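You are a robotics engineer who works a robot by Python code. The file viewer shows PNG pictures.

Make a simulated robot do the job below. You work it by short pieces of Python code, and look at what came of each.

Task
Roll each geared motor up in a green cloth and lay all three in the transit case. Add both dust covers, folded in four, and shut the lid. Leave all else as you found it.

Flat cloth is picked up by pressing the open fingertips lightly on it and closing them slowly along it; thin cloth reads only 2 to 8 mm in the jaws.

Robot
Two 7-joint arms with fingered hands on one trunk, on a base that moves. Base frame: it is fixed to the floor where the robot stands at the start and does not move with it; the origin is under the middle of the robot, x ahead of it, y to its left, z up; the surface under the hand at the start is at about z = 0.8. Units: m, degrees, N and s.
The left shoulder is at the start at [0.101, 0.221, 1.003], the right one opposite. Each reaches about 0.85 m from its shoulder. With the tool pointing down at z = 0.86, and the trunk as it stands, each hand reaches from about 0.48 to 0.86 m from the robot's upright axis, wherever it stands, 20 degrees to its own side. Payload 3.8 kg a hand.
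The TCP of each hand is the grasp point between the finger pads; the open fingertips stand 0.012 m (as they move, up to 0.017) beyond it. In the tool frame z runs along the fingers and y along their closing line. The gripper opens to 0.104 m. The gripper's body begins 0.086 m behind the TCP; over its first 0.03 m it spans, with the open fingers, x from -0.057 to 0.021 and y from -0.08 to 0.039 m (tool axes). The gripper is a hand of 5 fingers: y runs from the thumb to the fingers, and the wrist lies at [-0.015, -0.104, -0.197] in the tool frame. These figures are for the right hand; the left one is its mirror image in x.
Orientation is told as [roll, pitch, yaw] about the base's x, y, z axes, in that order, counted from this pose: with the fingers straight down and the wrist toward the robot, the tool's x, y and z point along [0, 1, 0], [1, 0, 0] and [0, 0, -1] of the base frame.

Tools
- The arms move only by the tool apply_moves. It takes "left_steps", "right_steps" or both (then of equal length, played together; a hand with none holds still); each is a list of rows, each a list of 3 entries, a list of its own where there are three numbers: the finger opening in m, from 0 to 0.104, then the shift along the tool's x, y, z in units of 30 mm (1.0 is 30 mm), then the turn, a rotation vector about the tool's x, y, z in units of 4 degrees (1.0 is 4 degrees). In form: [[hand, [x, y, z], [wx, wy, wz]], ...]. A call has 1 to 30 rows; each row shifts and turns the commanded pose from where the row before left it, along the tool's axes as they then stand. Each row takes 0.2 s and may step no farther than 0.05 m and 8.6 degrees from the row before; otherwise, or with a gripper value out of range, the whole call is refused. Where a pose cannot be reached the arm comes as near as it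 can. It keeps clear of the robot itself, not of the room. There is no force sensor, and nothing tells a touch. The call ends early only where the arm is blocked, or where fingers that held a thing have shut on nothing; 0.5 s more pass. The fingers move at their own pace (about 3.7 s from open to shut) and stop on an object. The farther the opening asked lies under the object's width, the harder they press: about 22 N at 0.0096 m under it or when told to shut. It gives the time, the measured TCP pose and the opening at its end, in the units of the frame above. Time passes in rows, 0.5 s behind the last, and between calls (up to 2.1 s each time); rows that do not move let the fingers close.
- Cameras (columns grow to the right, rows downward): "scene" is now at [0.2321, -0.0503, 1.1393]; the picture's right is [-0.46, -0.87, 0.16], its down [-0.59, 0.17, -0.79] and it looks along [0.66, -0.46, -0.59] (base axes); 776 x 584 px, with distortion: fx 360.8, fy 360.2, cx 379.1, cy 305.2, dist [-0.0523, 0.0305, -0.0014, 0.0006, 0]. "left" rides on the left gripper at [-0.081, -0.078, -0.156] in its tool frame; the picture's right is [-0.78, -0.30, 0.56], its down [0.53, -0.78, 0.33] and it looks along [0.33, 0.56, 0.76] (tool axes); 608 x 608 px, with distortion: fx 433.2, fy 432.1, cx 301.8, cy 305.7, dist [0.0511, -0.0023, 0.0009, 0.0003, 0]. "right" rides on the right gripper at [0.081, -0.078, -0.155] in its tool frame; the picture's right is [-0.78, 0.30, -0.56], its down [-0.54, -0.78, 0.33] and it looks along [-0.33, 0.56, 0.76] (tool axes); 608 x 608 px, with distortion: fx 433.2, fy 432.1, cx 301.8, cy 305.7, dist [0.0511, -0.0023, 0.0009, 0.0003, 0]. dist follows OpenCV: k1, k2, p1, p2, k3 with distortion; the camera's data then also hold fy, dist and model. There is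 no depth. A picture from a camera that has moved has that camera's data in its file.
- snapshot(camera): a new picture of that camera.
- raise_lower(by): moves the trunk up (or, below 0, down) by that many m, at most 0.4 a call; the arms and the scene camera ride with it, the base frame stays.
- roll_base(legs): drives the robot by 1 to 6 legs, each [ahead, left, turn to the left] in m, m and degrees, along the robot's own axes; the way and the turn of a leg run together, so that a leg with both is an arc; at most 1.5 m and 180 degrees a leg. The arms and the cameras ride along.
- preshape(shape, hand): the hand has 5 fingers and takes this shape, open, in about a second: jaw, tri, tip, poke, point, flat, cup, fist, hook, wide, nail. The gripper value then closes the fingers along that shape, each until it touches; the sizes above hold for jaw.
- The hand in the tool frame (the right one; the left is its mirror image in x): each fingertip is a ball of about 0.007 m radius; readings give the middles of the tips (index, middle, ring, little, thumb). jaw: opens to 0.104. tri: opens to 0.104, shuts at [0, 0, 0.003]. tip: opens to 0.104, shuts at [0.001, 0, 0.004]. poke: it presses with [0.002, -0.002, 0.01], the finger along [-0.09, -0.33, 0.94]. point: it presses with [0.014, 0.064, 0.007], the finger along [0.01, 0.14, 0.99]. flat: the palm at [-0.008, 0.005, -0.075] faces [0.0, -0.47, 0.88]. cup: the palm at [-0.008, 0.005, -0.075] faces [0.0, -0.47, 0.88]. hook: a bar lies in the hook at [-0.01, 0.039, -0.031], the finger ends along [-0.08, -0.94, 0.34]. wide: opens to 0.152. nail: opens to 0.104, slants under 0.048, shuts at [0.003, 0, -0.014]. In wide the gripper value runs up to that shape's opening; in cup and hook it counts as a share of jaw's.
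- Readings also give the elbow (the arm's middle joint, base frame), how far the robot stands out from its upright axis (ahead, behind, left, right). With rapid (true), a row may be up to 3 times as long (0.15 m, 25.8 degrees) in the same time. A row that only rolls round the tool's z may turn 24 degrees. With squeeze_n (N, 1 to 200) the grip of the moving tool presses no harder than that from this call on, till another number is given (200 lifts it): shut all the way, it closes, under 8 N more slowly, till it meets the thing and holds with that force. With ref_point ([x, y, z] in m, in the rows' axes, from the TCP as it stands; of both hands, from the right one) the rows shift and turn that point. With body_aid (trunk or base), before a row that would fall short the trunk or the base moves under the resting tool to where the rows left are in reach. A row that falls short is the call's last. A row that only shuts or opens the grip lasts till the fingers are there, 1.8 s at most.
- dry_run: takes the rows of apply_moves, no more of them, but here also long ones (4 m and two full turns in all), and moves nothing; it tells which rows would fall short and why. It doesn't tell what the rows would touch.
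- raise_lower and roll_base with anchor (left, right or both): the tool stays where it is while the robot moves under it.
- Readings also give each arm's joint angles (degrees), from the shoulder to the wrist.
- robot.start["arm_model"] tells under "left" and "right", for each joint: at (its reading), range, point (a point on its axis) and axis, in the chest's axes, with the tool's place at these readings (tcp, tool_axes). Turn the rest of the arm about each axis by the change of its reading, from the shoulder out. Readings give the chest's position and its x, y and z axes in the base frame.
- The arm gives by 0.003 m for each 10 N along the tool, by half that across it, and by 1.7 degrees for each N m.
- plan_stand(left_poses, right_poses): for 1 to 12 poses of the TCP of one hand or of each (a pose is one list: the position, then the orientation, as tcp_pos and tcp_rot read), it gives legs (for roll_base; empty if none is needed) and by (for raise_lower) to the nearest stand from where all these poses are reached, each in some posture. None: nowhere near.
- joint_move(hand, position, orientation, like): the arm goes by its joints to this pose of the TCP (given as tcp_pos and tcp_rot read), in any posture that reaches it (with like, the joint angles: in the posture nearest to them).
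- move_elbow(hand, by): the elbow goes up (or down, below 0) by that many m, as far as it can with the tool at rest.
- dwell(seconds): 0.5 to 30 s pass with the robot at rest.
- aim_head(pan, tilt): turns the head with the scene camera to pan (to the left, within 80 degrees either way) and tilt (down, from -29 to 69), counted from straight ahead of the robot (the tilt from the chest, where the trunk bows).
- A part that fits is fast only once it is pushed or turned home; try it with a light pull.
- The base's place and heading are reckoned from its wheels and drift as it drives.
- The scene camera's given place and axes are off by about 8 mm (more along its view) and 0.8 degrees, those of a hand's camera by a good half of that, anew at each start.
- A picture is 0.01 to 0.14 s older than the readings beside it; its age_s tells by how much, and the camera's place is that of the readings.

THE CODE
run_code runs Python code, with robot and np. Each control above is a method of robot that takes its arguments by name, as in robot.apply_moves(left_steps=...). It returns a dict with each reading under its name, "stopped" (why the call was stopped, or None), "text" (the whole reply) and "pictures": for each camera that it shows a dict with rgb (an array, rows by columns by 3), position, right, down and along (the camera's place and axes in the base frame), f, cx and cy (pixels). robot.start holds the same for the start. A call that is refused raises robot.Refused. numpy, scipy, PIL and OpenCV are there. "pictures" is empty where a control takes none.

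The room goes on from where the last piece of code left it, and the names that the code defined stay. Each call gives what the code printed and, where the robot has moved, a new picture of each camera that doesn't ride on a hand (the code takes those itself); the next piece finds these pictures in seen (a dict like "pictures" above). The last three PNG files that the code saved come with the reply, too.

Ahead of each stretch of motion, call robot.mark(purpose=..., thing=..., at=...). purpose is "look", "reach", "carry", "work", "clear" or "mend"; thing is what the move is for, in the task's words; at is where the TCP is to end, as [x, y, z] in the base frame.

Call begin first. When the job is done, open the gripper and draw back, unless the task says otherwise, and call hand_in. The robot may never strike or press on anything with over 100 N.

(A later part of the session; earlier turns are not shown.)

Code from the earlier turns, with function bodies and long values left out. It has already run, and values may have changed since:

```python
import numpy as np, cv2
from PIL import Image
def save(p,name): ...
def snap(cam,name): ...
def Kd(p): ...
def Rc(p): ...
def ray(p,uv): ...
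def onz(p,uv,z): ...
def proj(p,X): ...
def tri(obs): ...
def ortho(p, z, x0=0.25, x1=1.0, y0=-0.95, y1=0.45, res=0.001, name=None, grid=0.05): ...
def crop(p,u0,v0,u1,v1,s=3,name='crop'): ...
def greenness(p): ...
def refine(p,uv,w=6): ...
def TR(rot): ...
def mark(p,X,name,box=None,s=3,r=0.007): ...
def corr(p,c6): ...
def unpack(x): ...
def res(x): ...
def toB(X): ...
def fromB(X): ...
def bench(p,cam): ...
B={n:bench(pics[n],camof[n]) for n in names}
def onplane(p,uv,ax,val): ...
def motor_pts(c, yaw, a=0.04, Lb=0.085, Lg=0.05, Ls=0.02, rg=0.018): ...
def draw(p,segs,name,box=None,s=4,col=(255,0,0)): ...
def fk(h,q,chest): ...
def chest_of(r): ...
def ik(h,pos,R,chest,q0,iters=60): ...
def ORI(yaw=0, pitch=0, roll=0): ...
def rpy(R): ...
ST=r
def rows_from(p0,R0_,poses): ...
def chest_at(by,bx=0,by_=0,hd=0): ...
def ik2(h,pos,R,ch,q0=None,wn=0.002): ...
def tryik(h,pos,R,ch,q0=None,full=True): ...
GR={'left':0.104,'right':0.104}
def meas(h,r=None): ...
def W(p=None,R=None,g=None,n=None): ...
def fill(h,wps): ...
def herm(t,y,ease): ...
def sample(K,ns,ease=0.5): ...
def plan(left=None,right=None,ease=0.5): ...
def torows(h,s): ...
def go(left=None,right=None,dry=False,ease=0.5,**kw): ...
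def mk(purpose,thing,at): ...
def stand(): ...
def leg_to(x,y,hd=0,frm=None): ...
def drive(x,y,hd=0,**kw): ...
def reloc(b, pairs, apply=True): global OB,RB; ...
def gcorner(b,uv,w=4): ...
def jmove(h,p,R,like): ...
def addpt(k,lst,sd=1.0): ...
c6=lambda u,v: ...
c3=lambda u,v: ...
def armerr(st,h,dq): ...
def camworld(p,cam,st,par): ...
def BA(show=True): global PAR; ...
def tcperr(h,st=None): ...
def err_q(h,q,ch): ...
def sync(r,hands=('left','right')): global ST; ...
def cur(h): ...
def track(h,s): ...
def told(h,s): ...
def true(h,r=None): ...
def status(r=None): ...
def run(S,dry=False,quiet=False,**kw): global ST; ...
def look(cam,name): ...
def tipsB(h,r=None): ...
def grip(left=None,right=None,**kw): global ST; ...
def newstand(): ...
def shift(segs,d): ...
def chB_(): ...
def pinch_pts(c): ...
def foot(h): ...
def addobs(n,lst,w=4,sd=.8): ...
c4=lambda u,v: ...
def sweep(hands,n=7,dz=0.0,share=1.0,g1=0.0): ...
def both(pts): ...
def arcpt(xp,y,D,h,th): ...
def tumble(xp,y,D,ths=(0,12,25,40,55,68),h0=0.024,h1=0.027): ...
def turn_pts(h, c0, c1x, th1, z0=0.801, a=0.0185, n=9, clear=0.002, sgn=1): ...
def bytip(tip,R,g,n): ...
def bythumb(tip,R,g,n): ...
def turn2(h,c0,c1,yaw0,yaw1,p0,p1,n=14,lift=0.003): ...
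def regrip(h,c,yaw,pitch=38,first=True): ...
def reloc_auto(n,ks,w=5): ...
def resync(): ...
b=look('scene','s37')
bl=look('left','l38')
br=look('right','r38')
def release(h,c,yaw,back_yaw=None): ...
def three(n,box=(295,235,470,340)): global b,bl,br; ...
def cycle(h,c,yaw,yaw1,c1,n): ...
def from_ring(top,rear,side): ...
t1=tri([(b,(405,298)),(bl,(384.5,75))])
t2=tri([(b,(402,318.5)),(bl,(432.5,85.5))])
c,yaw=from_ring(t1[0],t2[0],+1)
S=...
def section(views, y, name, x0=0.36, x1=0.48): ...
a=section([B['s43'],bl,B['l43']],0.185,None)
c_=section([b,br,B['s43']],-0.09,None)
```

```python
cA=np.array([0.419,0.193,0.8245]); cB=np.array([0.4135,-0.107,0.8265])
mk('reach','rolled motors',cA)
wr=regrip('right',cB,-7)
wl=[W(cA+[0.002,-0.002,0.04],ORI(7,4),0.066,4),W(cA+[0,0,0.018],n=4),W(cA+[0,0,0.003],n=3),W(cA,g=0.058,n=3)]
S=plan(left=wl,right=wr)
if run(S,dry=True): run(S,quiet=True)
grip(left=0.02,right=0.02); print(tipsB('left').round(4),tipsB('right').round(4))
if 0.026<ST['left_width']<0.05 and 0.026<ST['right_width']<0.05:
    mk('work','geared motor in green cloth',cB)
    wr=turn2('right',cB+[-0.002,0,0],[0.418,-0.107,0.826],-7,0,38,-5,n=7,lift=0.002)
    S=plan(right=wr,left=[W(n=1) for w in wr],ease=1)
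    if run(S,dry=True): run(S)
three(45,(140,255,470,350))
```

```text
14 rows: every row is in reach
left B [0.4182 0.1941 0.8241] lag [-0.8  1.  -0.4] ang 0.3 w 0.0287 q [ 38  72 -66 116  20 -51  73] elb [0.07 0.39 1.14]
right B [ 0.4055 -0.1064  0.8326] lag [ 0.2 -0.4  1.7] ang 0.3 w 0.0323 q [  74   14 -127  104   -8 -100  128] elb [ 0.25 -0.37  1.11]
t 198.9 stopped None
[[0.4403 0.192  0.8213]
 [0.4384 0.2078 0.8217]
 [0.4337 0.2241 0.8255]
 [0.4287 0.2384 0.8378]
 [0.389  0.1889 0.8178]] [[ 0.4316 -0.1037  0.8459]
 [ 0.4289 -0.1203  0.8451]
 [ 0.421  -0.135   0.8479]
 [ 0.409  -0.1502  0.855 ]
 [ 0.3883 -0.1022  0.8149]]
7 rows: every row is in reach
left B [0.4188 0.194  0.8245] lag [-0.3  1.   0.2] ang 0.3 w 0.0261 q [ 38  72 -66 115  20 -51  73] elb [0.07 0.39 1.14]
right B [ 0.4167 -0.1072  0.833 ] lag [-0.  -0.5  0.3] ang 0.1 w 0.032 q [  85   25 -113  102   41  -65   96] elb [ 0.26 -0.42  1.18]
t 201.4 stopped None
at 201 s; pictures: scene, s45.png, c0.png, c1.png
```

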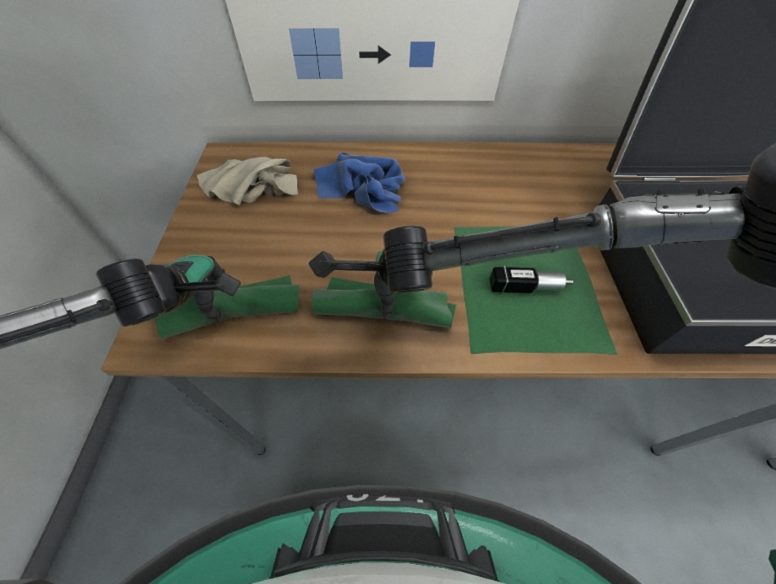

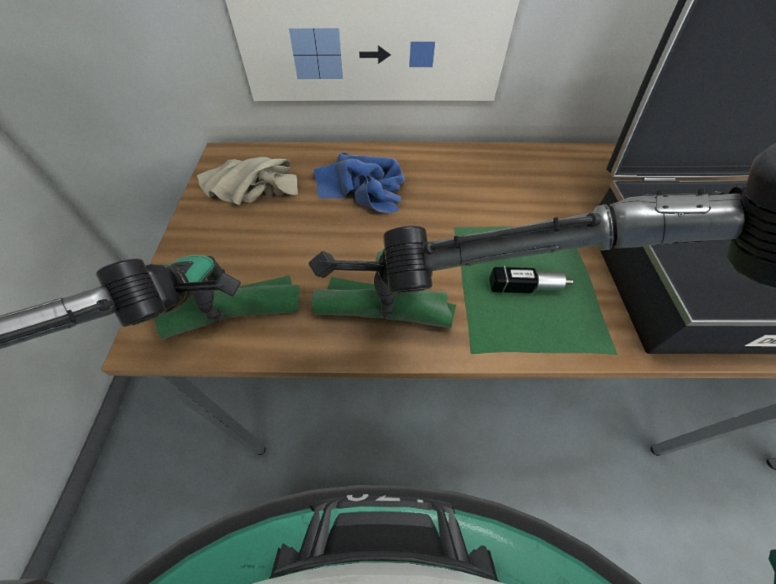

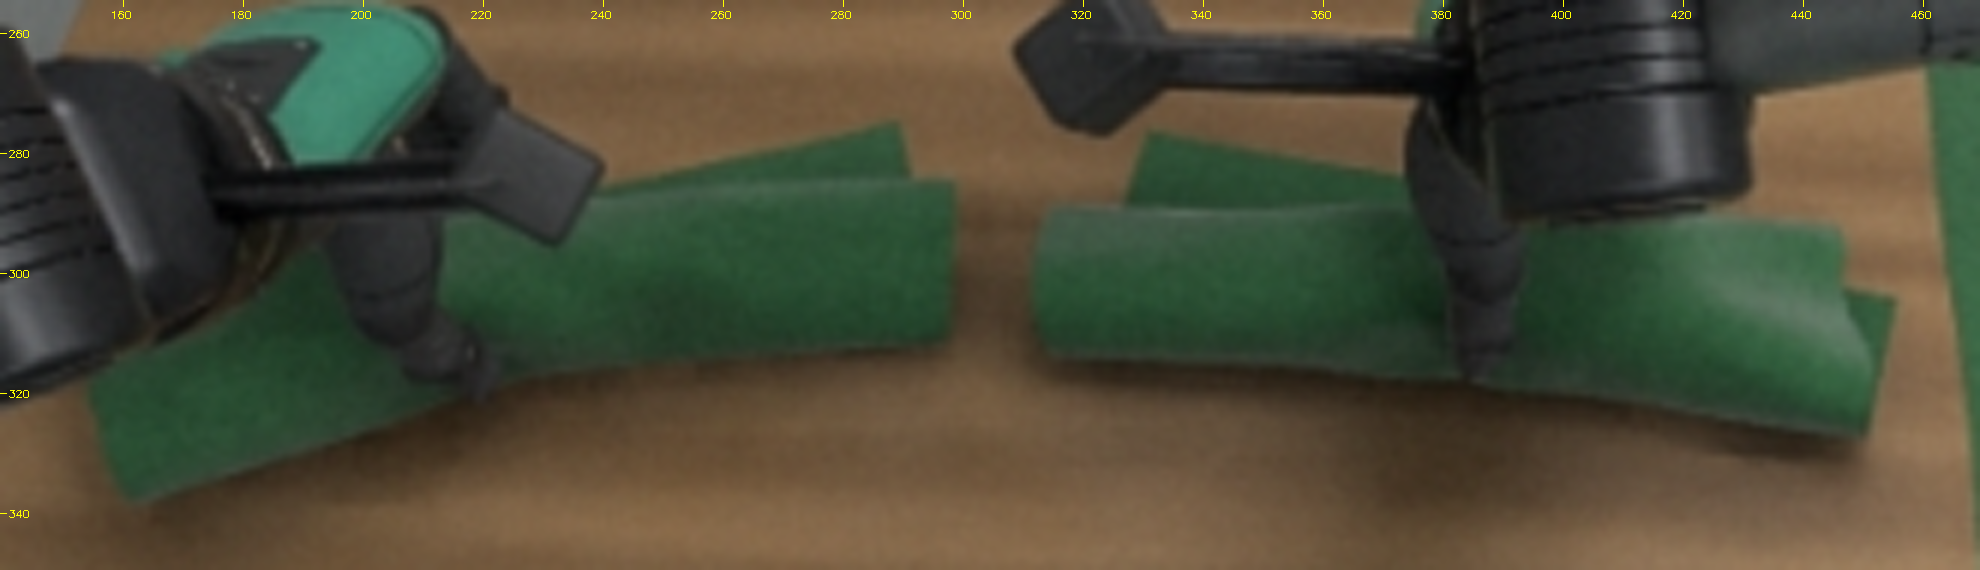

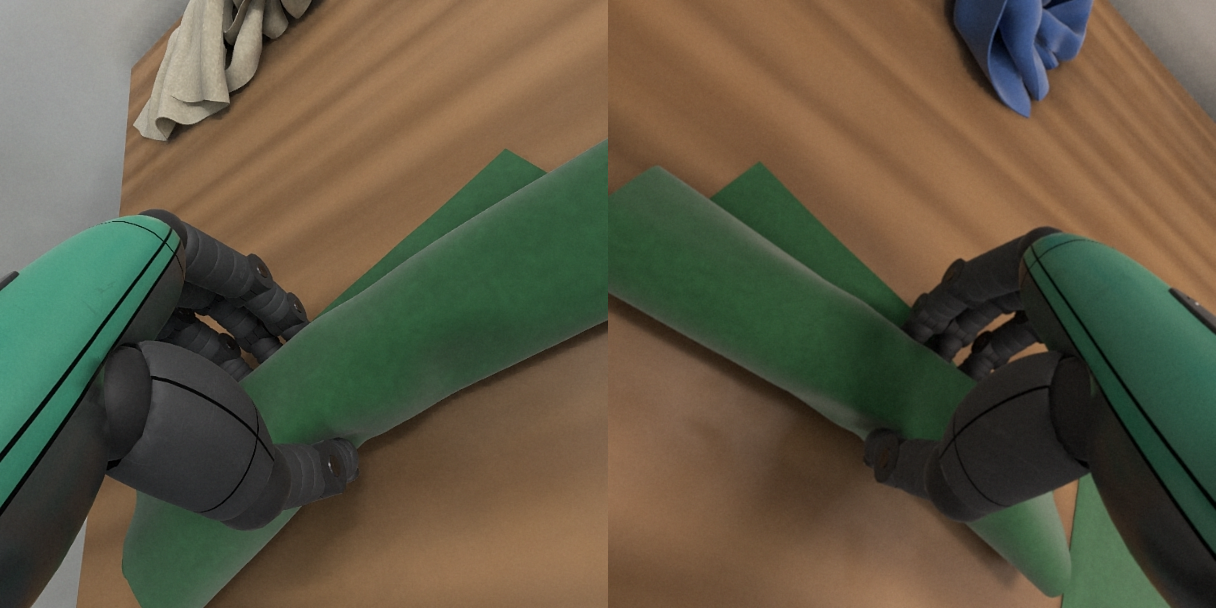

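```python
mk('work','geared motors in green cloth',[0.425,0.19,0.836])
S=plan(left=turn2('left',np.array([0.416,0.194,0.8205]),[0.415,0.194,0.8305],7,0,4,-57,n=10),right=turn2('right',np.array([0.417,-0.107,0.826]),[0.415,-0.107,0.831],0,2,-5,-57,n=10),ease=1)
assert run(S,dry=True); run(S); print(tipsB('left').round(4),tipsB('right').round(4))
three(46,(140,255,470,350))
```

```text
10 rows: every row is in reach
left B [0.4221 0.1924 0.8322] lag [ 2.1 -0.1  2.3] ang 0.5 w 0.0261 q [ 63  36 -67  54  73 -97  16] elb [0.21 0.27 1.11]
right B [ 0.4247 -0.1053  0.837 ] lag [4.1 1.1 2.5] ang 0.8 w 0.0314 q [ 76  -1 -98  33  97 -87  32] elb [ 0.26 -0.28  1.14]
t 203.9 stopped None
[[0.4311 0.1858 0.8105]
 [0.4287 0.2039 0.8126]
 [0.4324 0.2204 0.8163]
 [0.4401 0.2355 0.8273]
 [0.4026 0.1887 0.854 ]] [[ 0.4361 -0.0999  0.8115]
 [ 0.4353 -0.1159  0.8142]
 [ 0.4383 -0.1325  0.8184]
 [ 0.447  -0.1478  0.8261]
 [ 0.4081 -0.1029  0.8558]]
at 205 s; pictures: scene, s46.png, c0.png, c1.png
```

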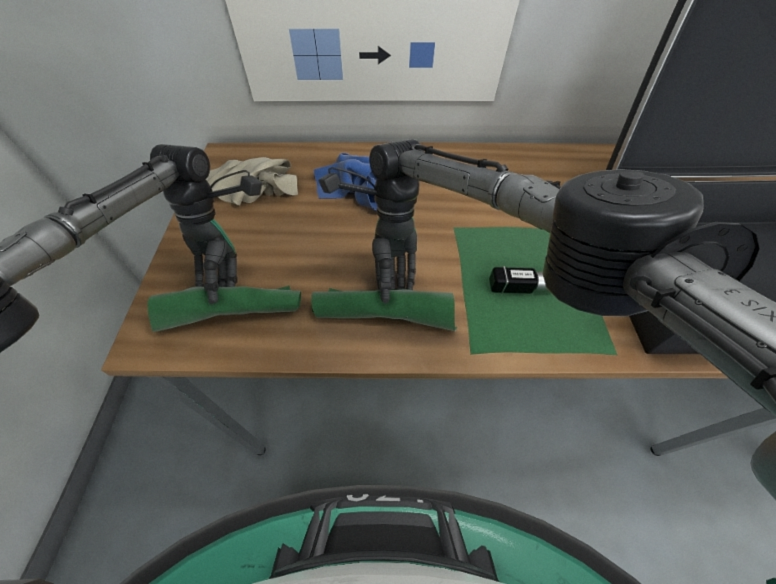

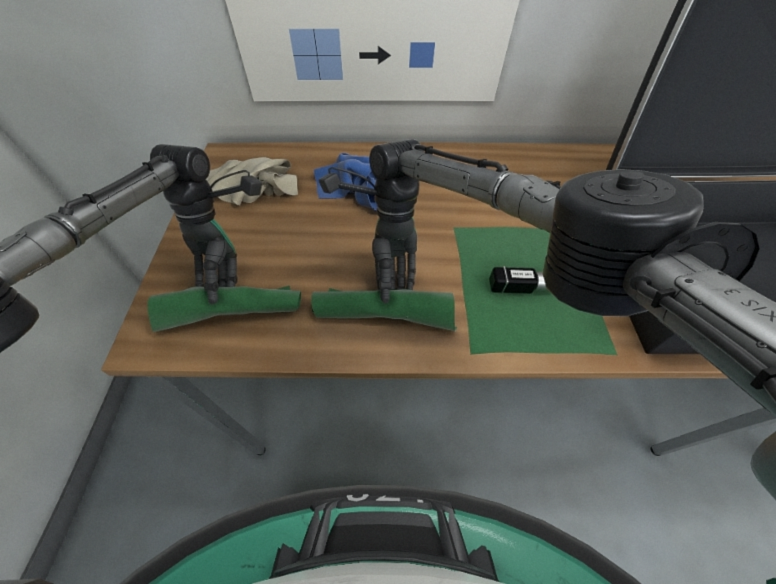

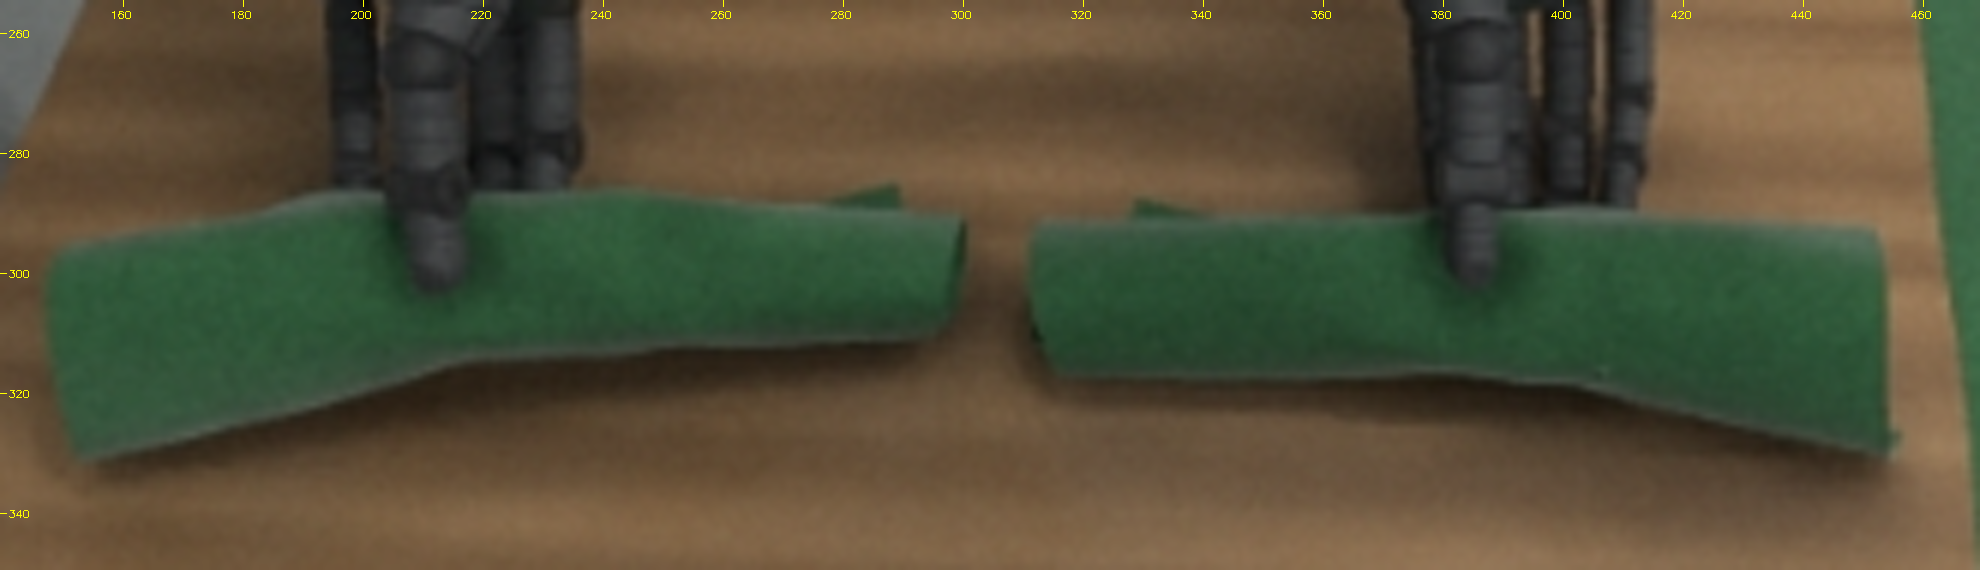

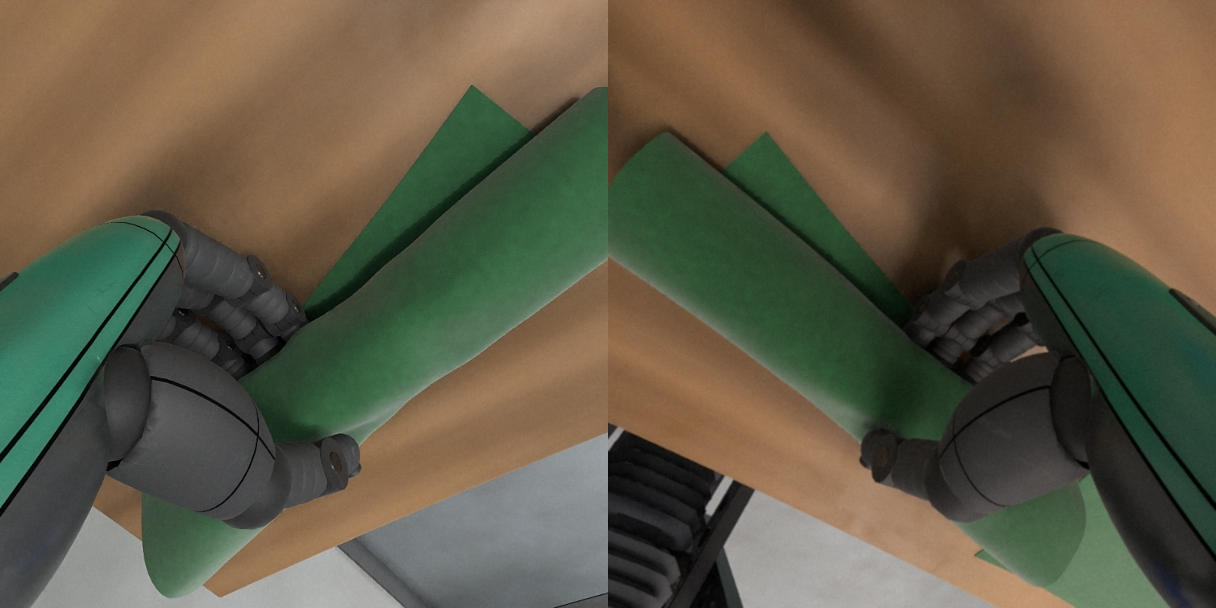

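```python
mk('work','geared motors in green cloth',[0.425,0.19,0.875])
S=plan(left=release('left',[0.413,0.1925],0,6),right=release('right',[0.415,-0.1065],2,-4))
assert run(S,dry=True); run(S)
three(47,(140,255,470,350))
a=section([b,bl,B['s46']],0.175,None); c_=section([b,br,B['s46']],-0.09,None)
Image.fromarray(np.vstack([a,c_])).save('c2.png')
```

```text
17 rows: every row is in reach
left B [0.4206 0.1886 0.8757] lag [-1.7  0.2 -0.3] ang 0.1 w 0.0647 q [ 45  74 -64 119  35 -57  64] elb [0.07 0.4  1.16]
right B [ 0.4236 -0.1024  0.8765] lag [-0.3 -0.3  0.8] ang 0.5 w 0.064 q [  92   24 -115  106   41  -70  104] elb [ 0.26 -0.41  1.21]
t 208.8 stopped None
at 209 s; pictures: scene, c0.png, c1.png, c2.png
```

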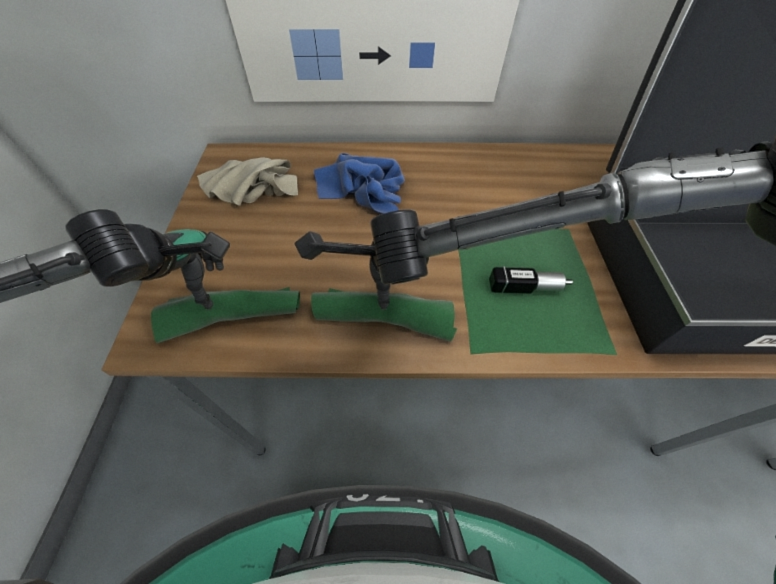

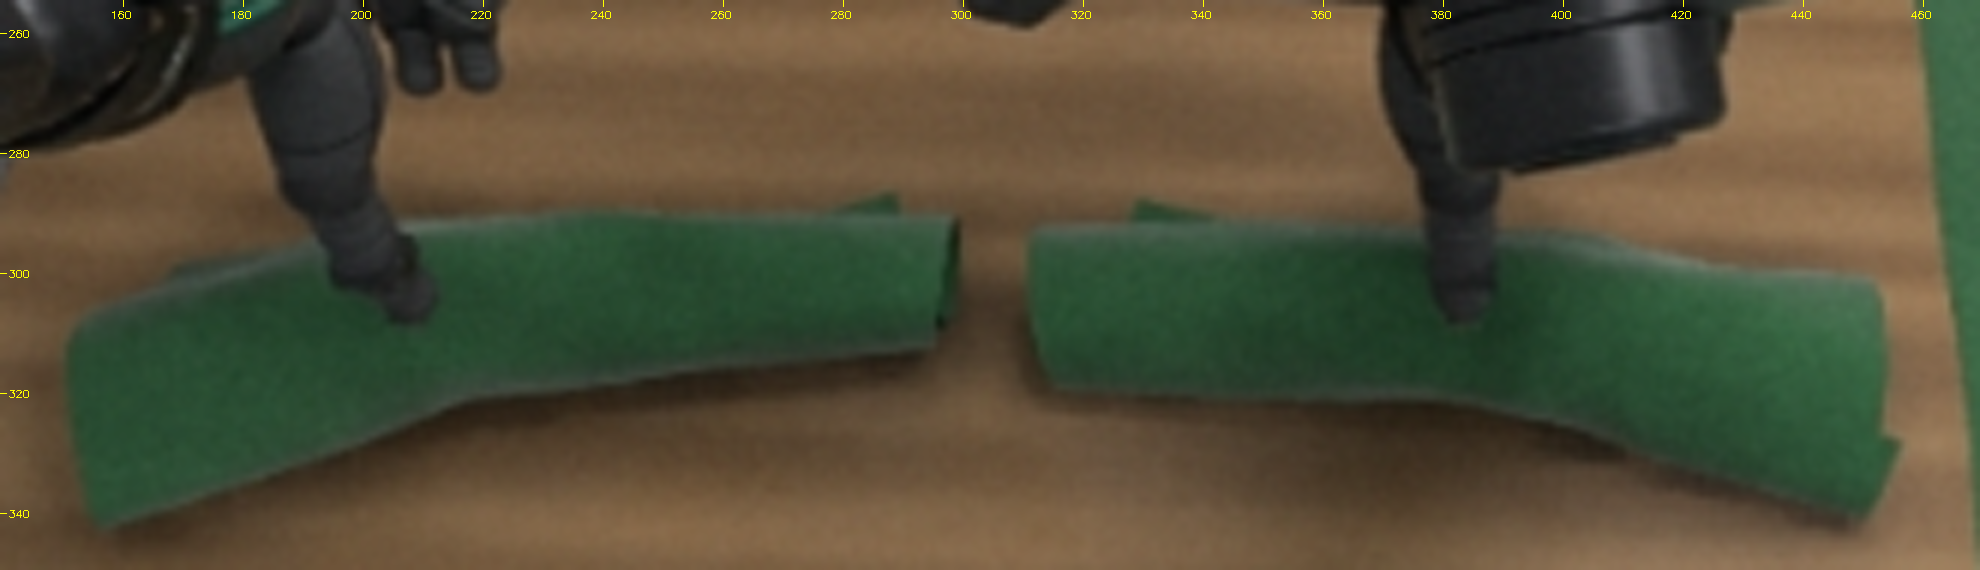

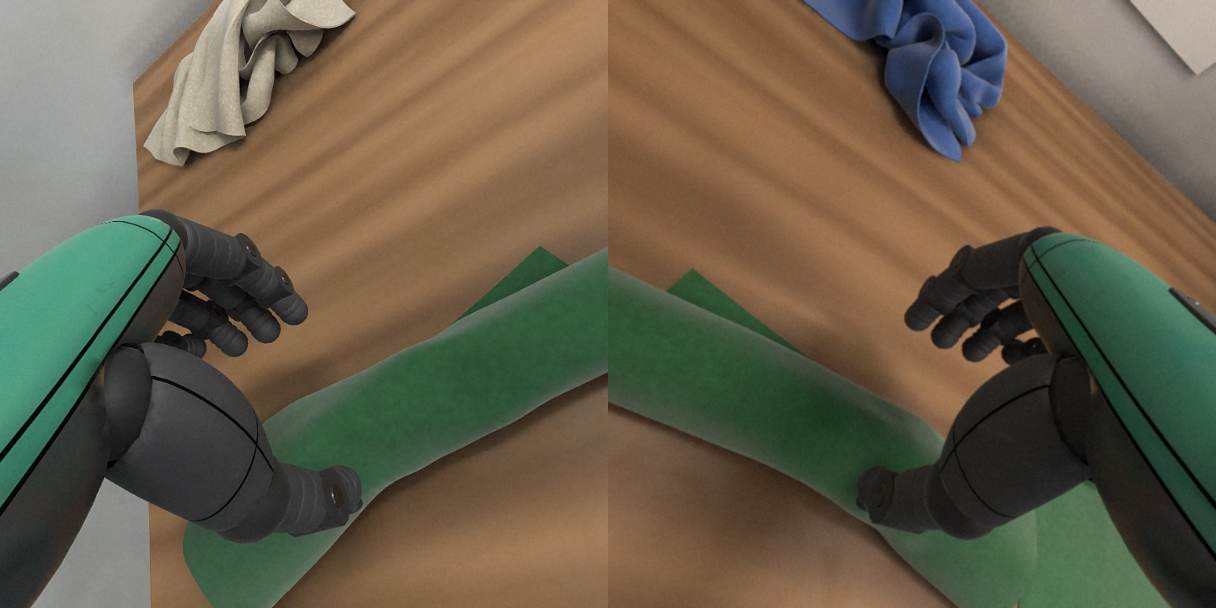

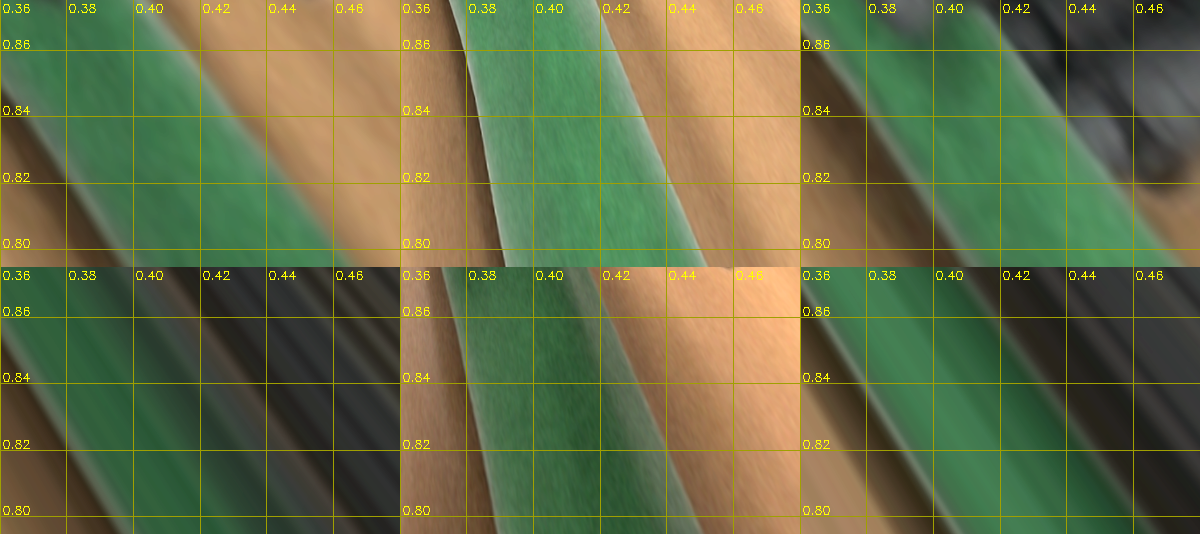

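```python
cA=np.array([0.409,0.191,0.8265]); cB=np.array([0.4075,-0.105,0.8265])
mk('reach','rolled motors',cA)
S=plan(left=regrip('left',cA,11),right=regrip('right',cB,-7))
assert run(S,dry=True); run(S,quiet=True)
grip(left=0.02,right=0.02); print(tipsB('left').round(4),tipsB('right').round(4))
assert 0.026<ST['left_width']<0.05 and 0.026<ST['right_width']<0.05
mk('work','geared motors in green cloth',cA)
S=plan(left=turn2('left',cA+[-0.002,0,0],[0.408,0.193,0.826],11,0,38,-5,n=7,lift=0.002),right=turn2('right',cB+[-0.002,0,0],[0.408,-0.107,0.826],-7,0,38,-5,n=7,lift=0.002),ease=1)
assert run(S,dry=True); run(S)
three(48,(140,255,470,350))
```

```text
14 rows: every row is in reach
left B [0.4009 0.1895 0.8327] lag [-0.7 -0.2  1.1] ang 0.2 w 0.0353 q [ 24  70 -74 119 -44 -65 117] elb [0.04 0.39 1.11]
right B [ 0.3994 -0.1039  0.832 ] lag [-0.3  0.2  0.6] ang 0.3 w 0.036 q [  73   14 -127  104   -9 -101  128] elb [ 0.25 -0.37  1.11]
t 213.2 stopped None
[[0.4258 0.1889 0.8463]
 [0.4219 0.2049 0.8461]
 [0.4163 0.2197 0.8475]
 [0.4044 0.233  0.8569]
 [0.3832 0.1845 0.8149]] [[ 0.4248 -0.1002  0.8466]
 [ 0.4224 -0.1173  0.8473]
 [ 0.4175 -0.1341  0.8468]
 [ 0.4054 -0.1465  0.8568]
 [ 0.3836 -0.101   0.8157]]
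7 rows: every row is in reach
left B [0.4064 0.1922 0.8351] lag [-1.2 -0.5  1.6] ang 0.1 w 0.0333 q [ 47  74 -70 114  41 -51  55] elb [0.07 0.4  1.15]
right B [ 0.4068 -0.1068  0.834 ] lag [-0.1 -0.   0.9] ang 0.3 w 0.0343 q [  84   26 -112  104   40  -67   97] elb [ 0.26 -0.42  1.17]
t 215.8 stopped None
at 218 s; pictures: scene, s48.png, c0.png, c1.png
```

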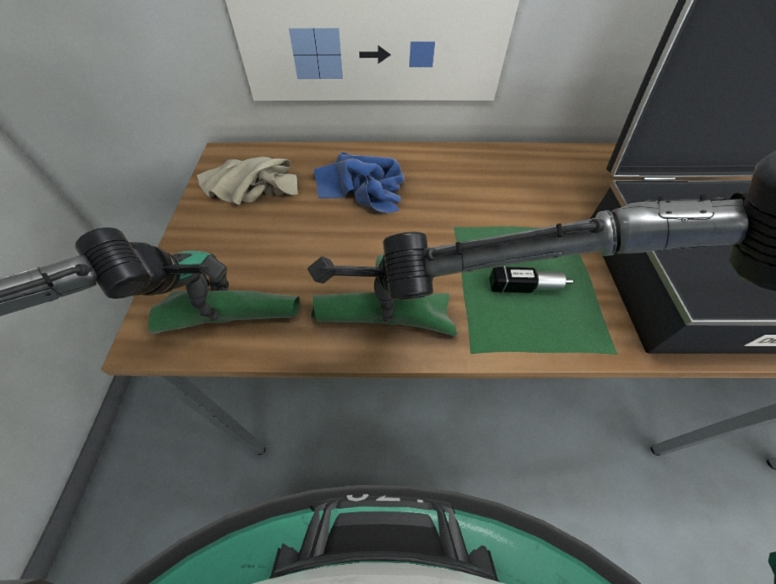

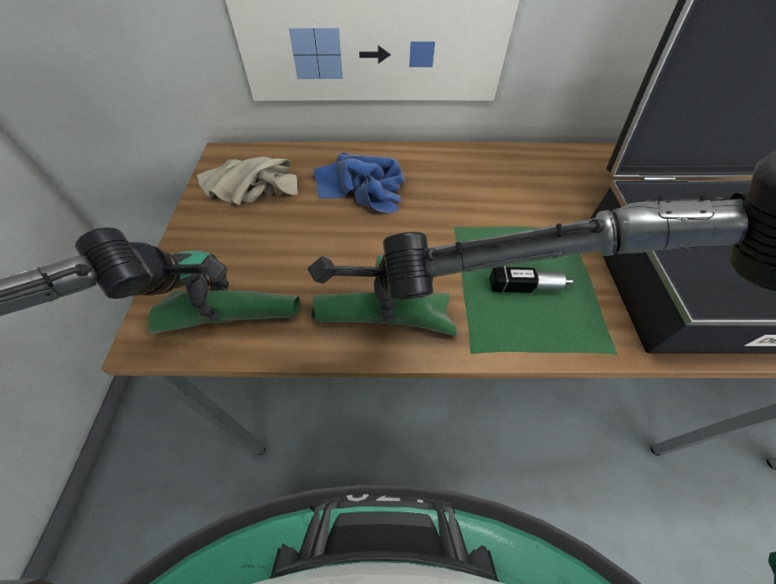

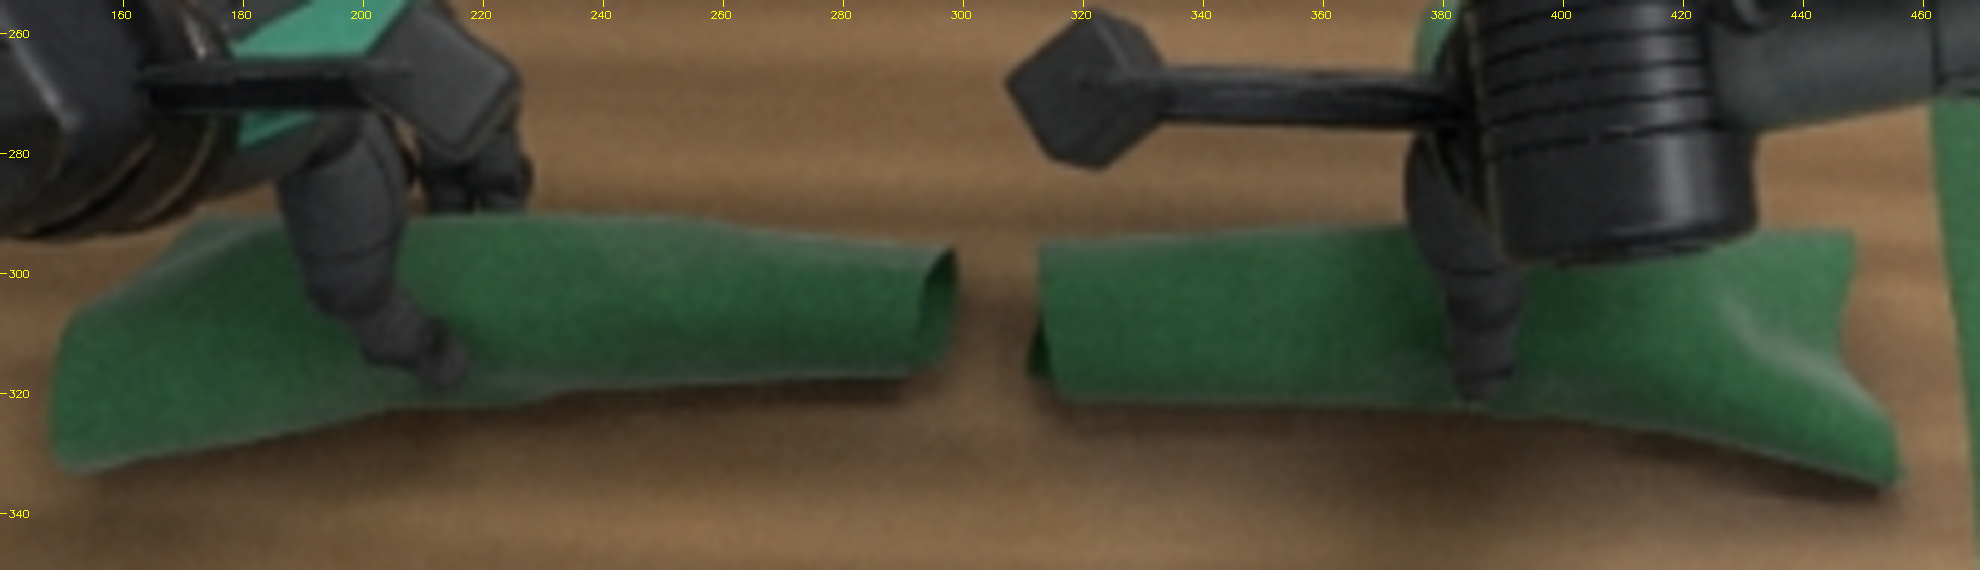

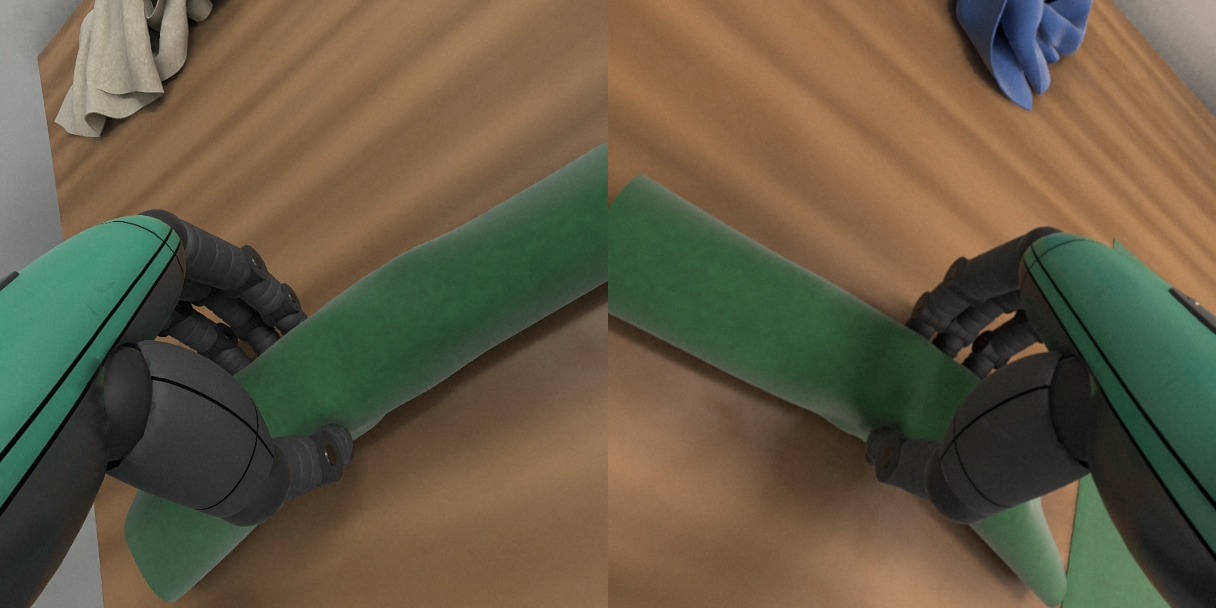

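```python
mk('carry','rolled motors',[0.565,-0.705,0.84])
S=plan(left=[W([0.412,0.193,0.87],n=3),W([0.49,0.21,1.005],n=7)],right=[W([0.412,-0.107,0.87],n=3),W([0.49,-0.107,1.005],n=7)])
assert run(S,dry=True); run(S)
three(49,(100,180,470,330))
```

```text
10 rows: every row is in reach
!! stopped in row 5 (right hand): the held thing left the tool; the commanded pose is now the measured one []
left B [0.4252 0.1956 0.9031] lag [ -63.2  -13.9 -102.1] ang 0.1 w 0.0172 q [ 52  75 -65 116  51 -58  49] elb [0.07 0.4  1.17]
right B [ 0.4253 -0.107   0.9026] lag [-6.490e+01  1.000e-01 -1.028e+02] ang 0.4 w 0.0198 q [  91   28 -107  107   48  -70   91] elb [ 0.26 -0.43  1.21]
t 219.0 stopped stopped in row 5 (right hand): the held thing left the tool; the commanded pose is now the measured one
Traceback (most recent call last):
  File "code79", line 4, in <module>
    assert run(S,dry=True); run(S)
                            ~~~^^^
  File "code20", line 50, in run
    print('!!',r['stopped'],[l for l in r['text'].split('\n') if 'short' in l]); status(); sync(r,list(S)); raise RuntimeError('stopped')
                                                                                                            ^^^^^^^^^^^^^^^^^^^^^^^^^^^^^
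RuntimeError: stopped
at 219 s; pictures: scene
```

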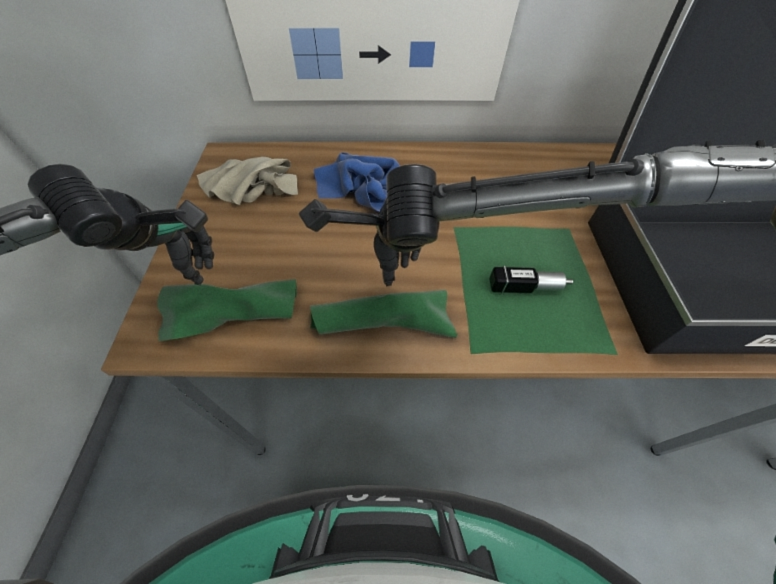

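```python
GR['left']=GR['right']=0.02
three(49,(140,255,470,350))
a=section([b,bl],0.19,None); c_=section([b,br],-0.095,None)
Image.fromarray(np.vstack([a,c_])).save('c2.png'); print(ST['left_fingertips'])
```

```text
[[-0.0059, 0.0158, 0.0043], [0.0114, 0.0161, 0.0035], [0.0267, 0.018, 0.0001], [0.0417, 0.0171, -0.0116], [0.0006, -0.0157, 0.0024]]
at 219 s; pictures: c0.png, c1.png, c2.png
```

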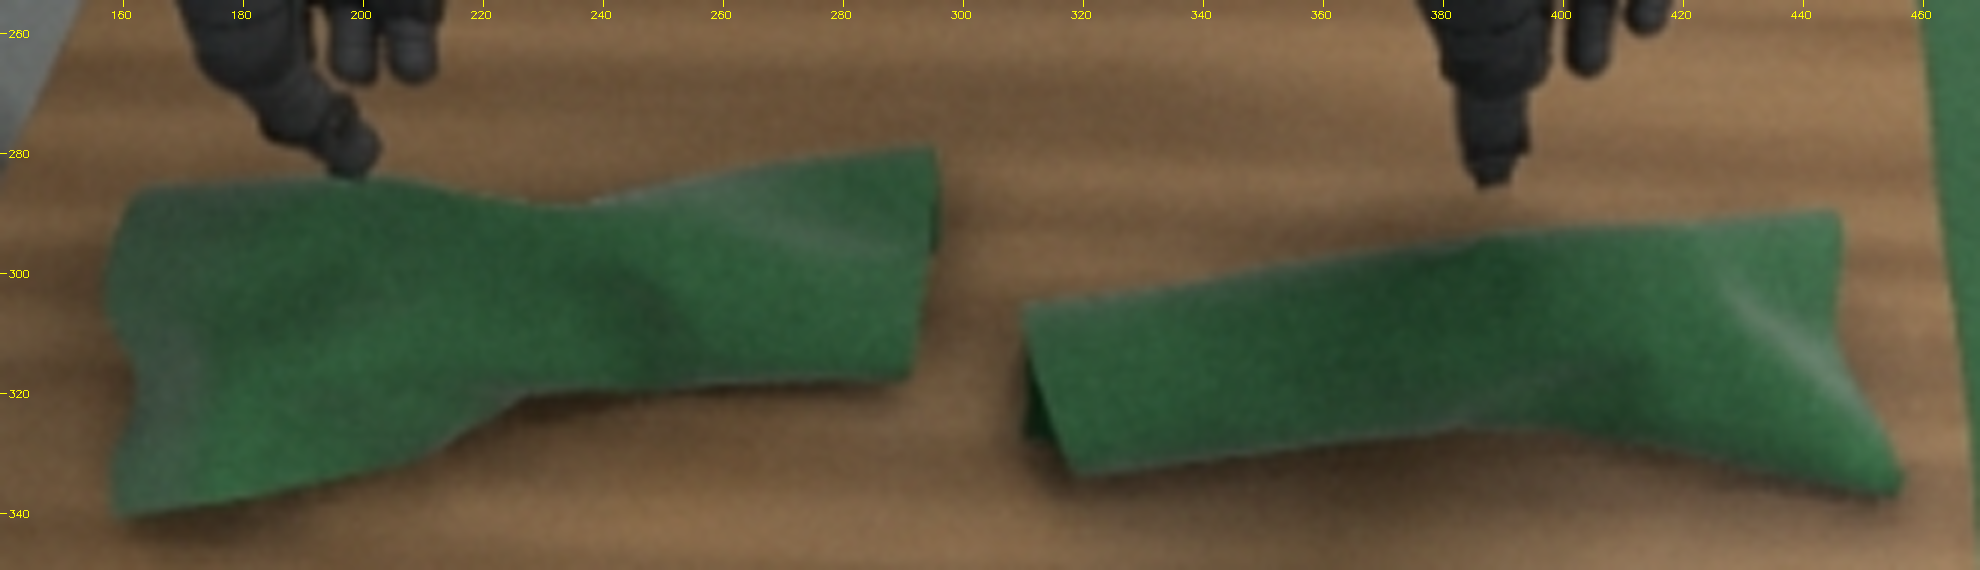

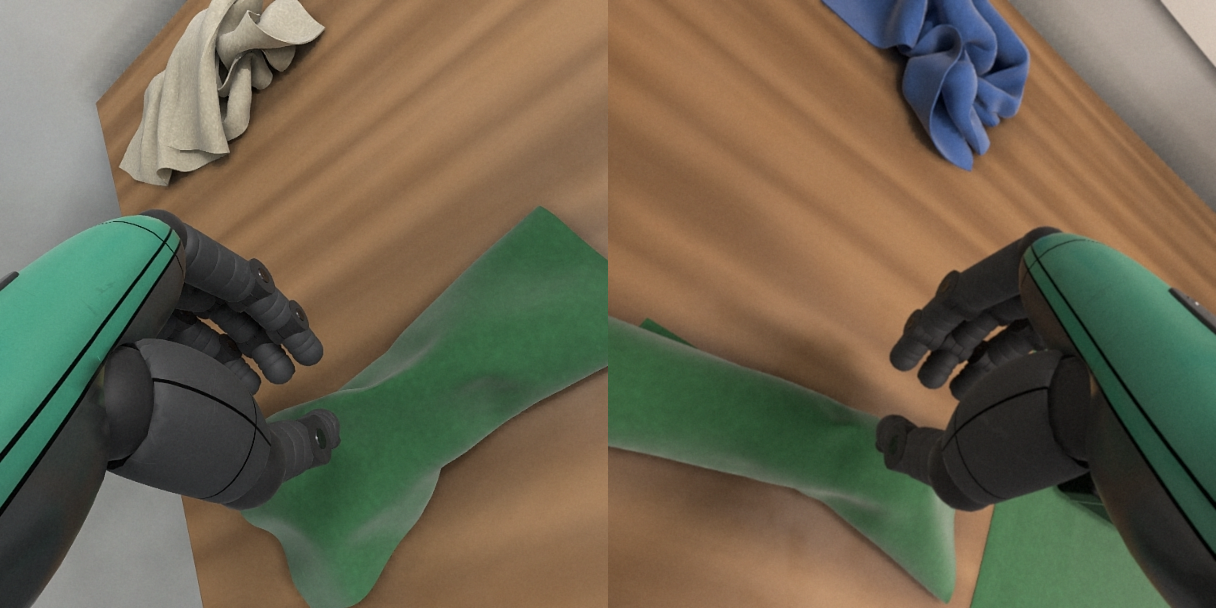

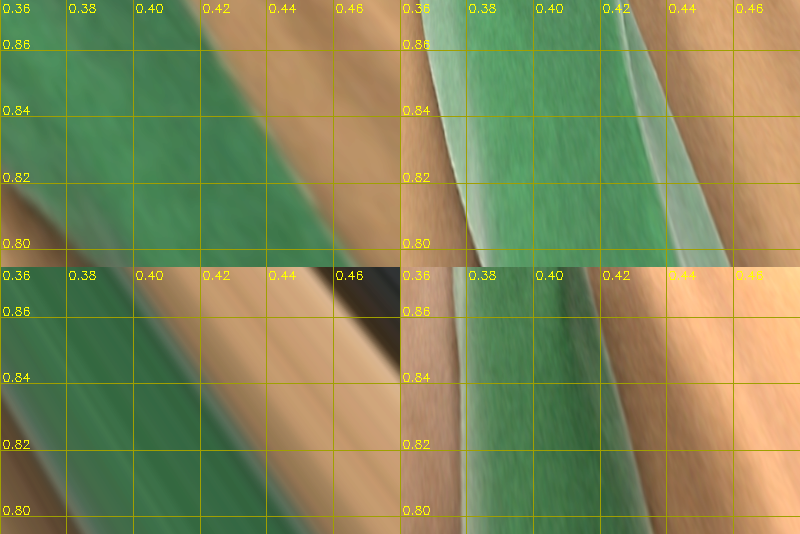

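```python
def avg(cam,n=4):
    ims=[robot.snapshot(camera=cam)['pictures'][cam]['rgb'].astype(np.float32) for i in range(n)]; return np.mean(ims,0)
def boost(im,lo=25,hi=130): return np.clip((im-lo)/(hi-lo)*255,0,255).astype(np.uint8)
bs=dict(b); bs['rgb']=boost(avg('scene',6)); bl2=dict(bl); bl2['rgb']=boost(avg('left',4))
o1=ortho(bs,0.83,0.32,0.50,0.02,0.34,0.0004,None,0.02); o2=ortho(bl2,0.83,0.32,0.50,0.02,0.34,0.0004,None,0.02)
Image.fromarray(np.vstack([o1,o2])).save('o0.png')
br2=dict(br); br2['rgb']=boost(avg('right',4))
o1=ortho(bs,0.83,0.32,0.50,-0.27,0.05,0.0004,None,0.02); o2=ortho(br2,0.83,0.32,0.50,-0.27,0.05,0.0004,None,0.02)
Image.fromarray(np.vstack([o1,o2])).save('o1.png')
```

```text
at 219 s; pictures: o0.png, o1.png
```

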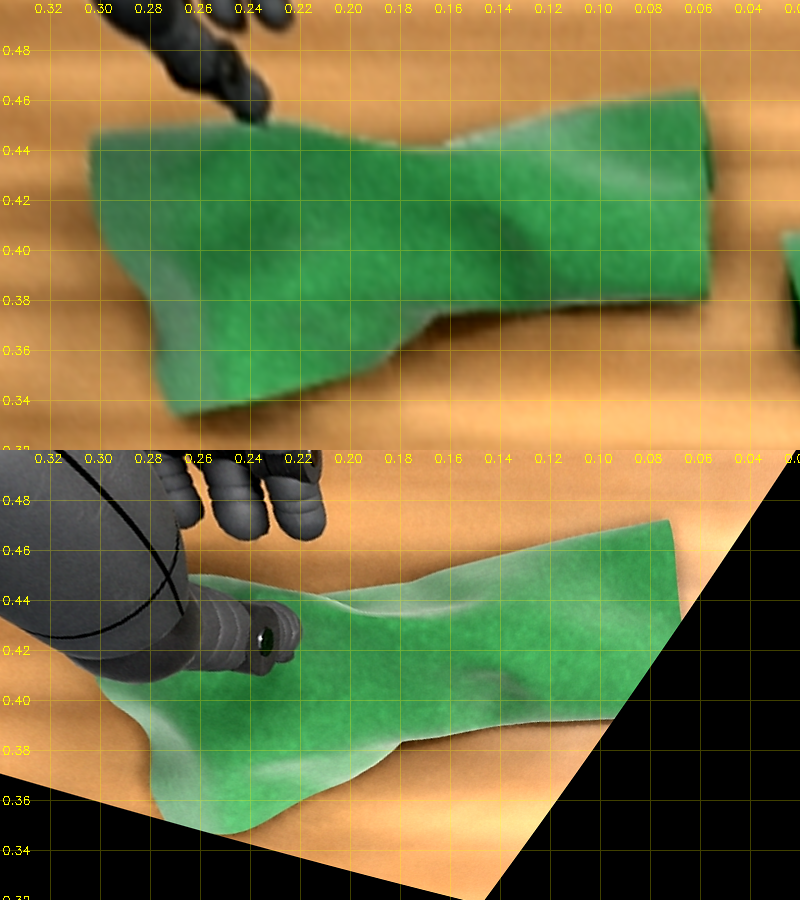

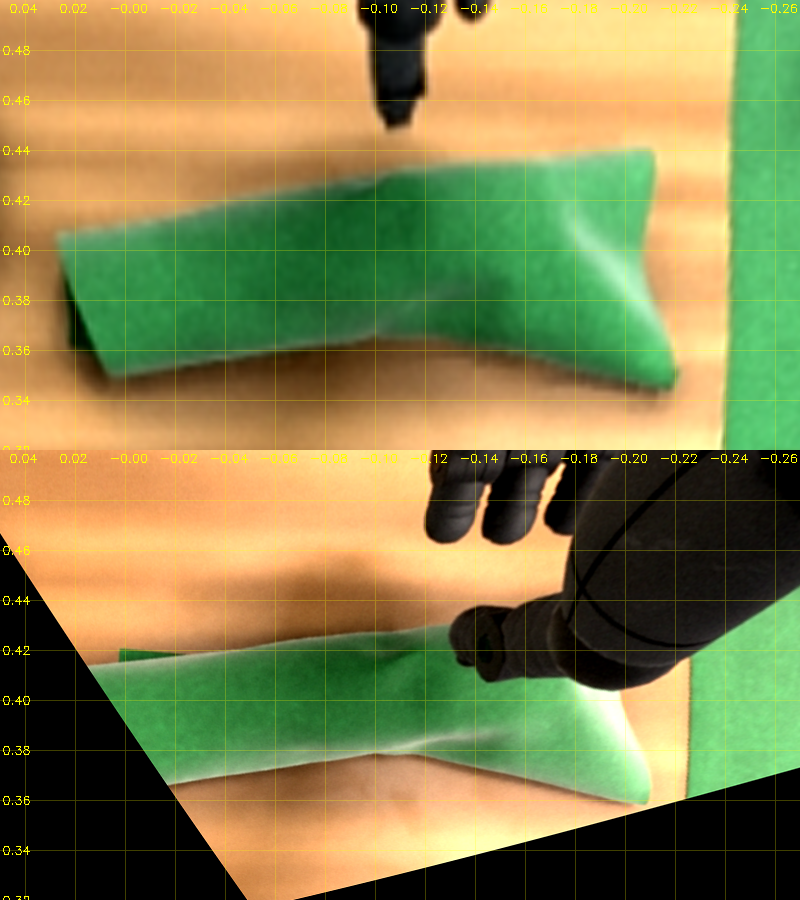

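```python
GA=np.array([0.427,0.200,0.8245])
mk('mend','geared motor in green cloth',GA)
S=plan(left=[W(GA+[0,0,0.045],ORI(-4,6),0.064,8),W(GA,n=6)])
assert run(S,dry=True); run(S); print(tipsB('left').round(4))
bl=look('left','l50')
grip(left=0.02); print(tipsB('left').round(4))
three(51,(140,255,470,350))
```

```text
14 rows: every row is in reach
left B [0.4266 0.1999 0.8248] lag [-0.5 -0.1  0.3] ang 0.2 w 0.0637 q [ 40  75 -68 112  24 -38  63] elb [0.06 0.4  1.15]
right B [ 0.4252 -0.1068  0.9031] lag [-0.1  0.2  0.5] ang 0.1 w 0.0198 q [  91   28 -107  107   49  -70   91] elb [ 0.26 -0.43  1.21]
t 222.4 stopped None
[[0.4641 0.1917 0.8247]
 [0.4663 0.2078 0.8249]
 [0.4669 0.2254 0.8283]
 [0.469  0.2388 0.8424]
 [0.3875 0.2021 0.8169]]
left B [0.4267 0.2    0.8248] lag [-0.4 -0.   0.3] ang 0.2 w 0.0274 q [ 40  75 -68 112  24 -38  62] elb [0.06 0.4  1.15]
right B [ 0.4253 -0.1068  0.903 ] lag [-0.   0.2  0.4] ang 0.0 w 0.0198 q [  91   28 -107  107   49  -70   91] elb [ 0.26 -0.43  1.21]
t 224.0 stopped None
[[0.4496 0.1931 0.8223]
 [0.4479 0.2106 0.8231]
 [0.4453 0.2279 0.8253]
 [0.4414 0.2416 0.8381]
 [0.3969 0.2008 0.8194]]
at 224 s; pictures: scene, s51.png, c0.png, c1.png
```

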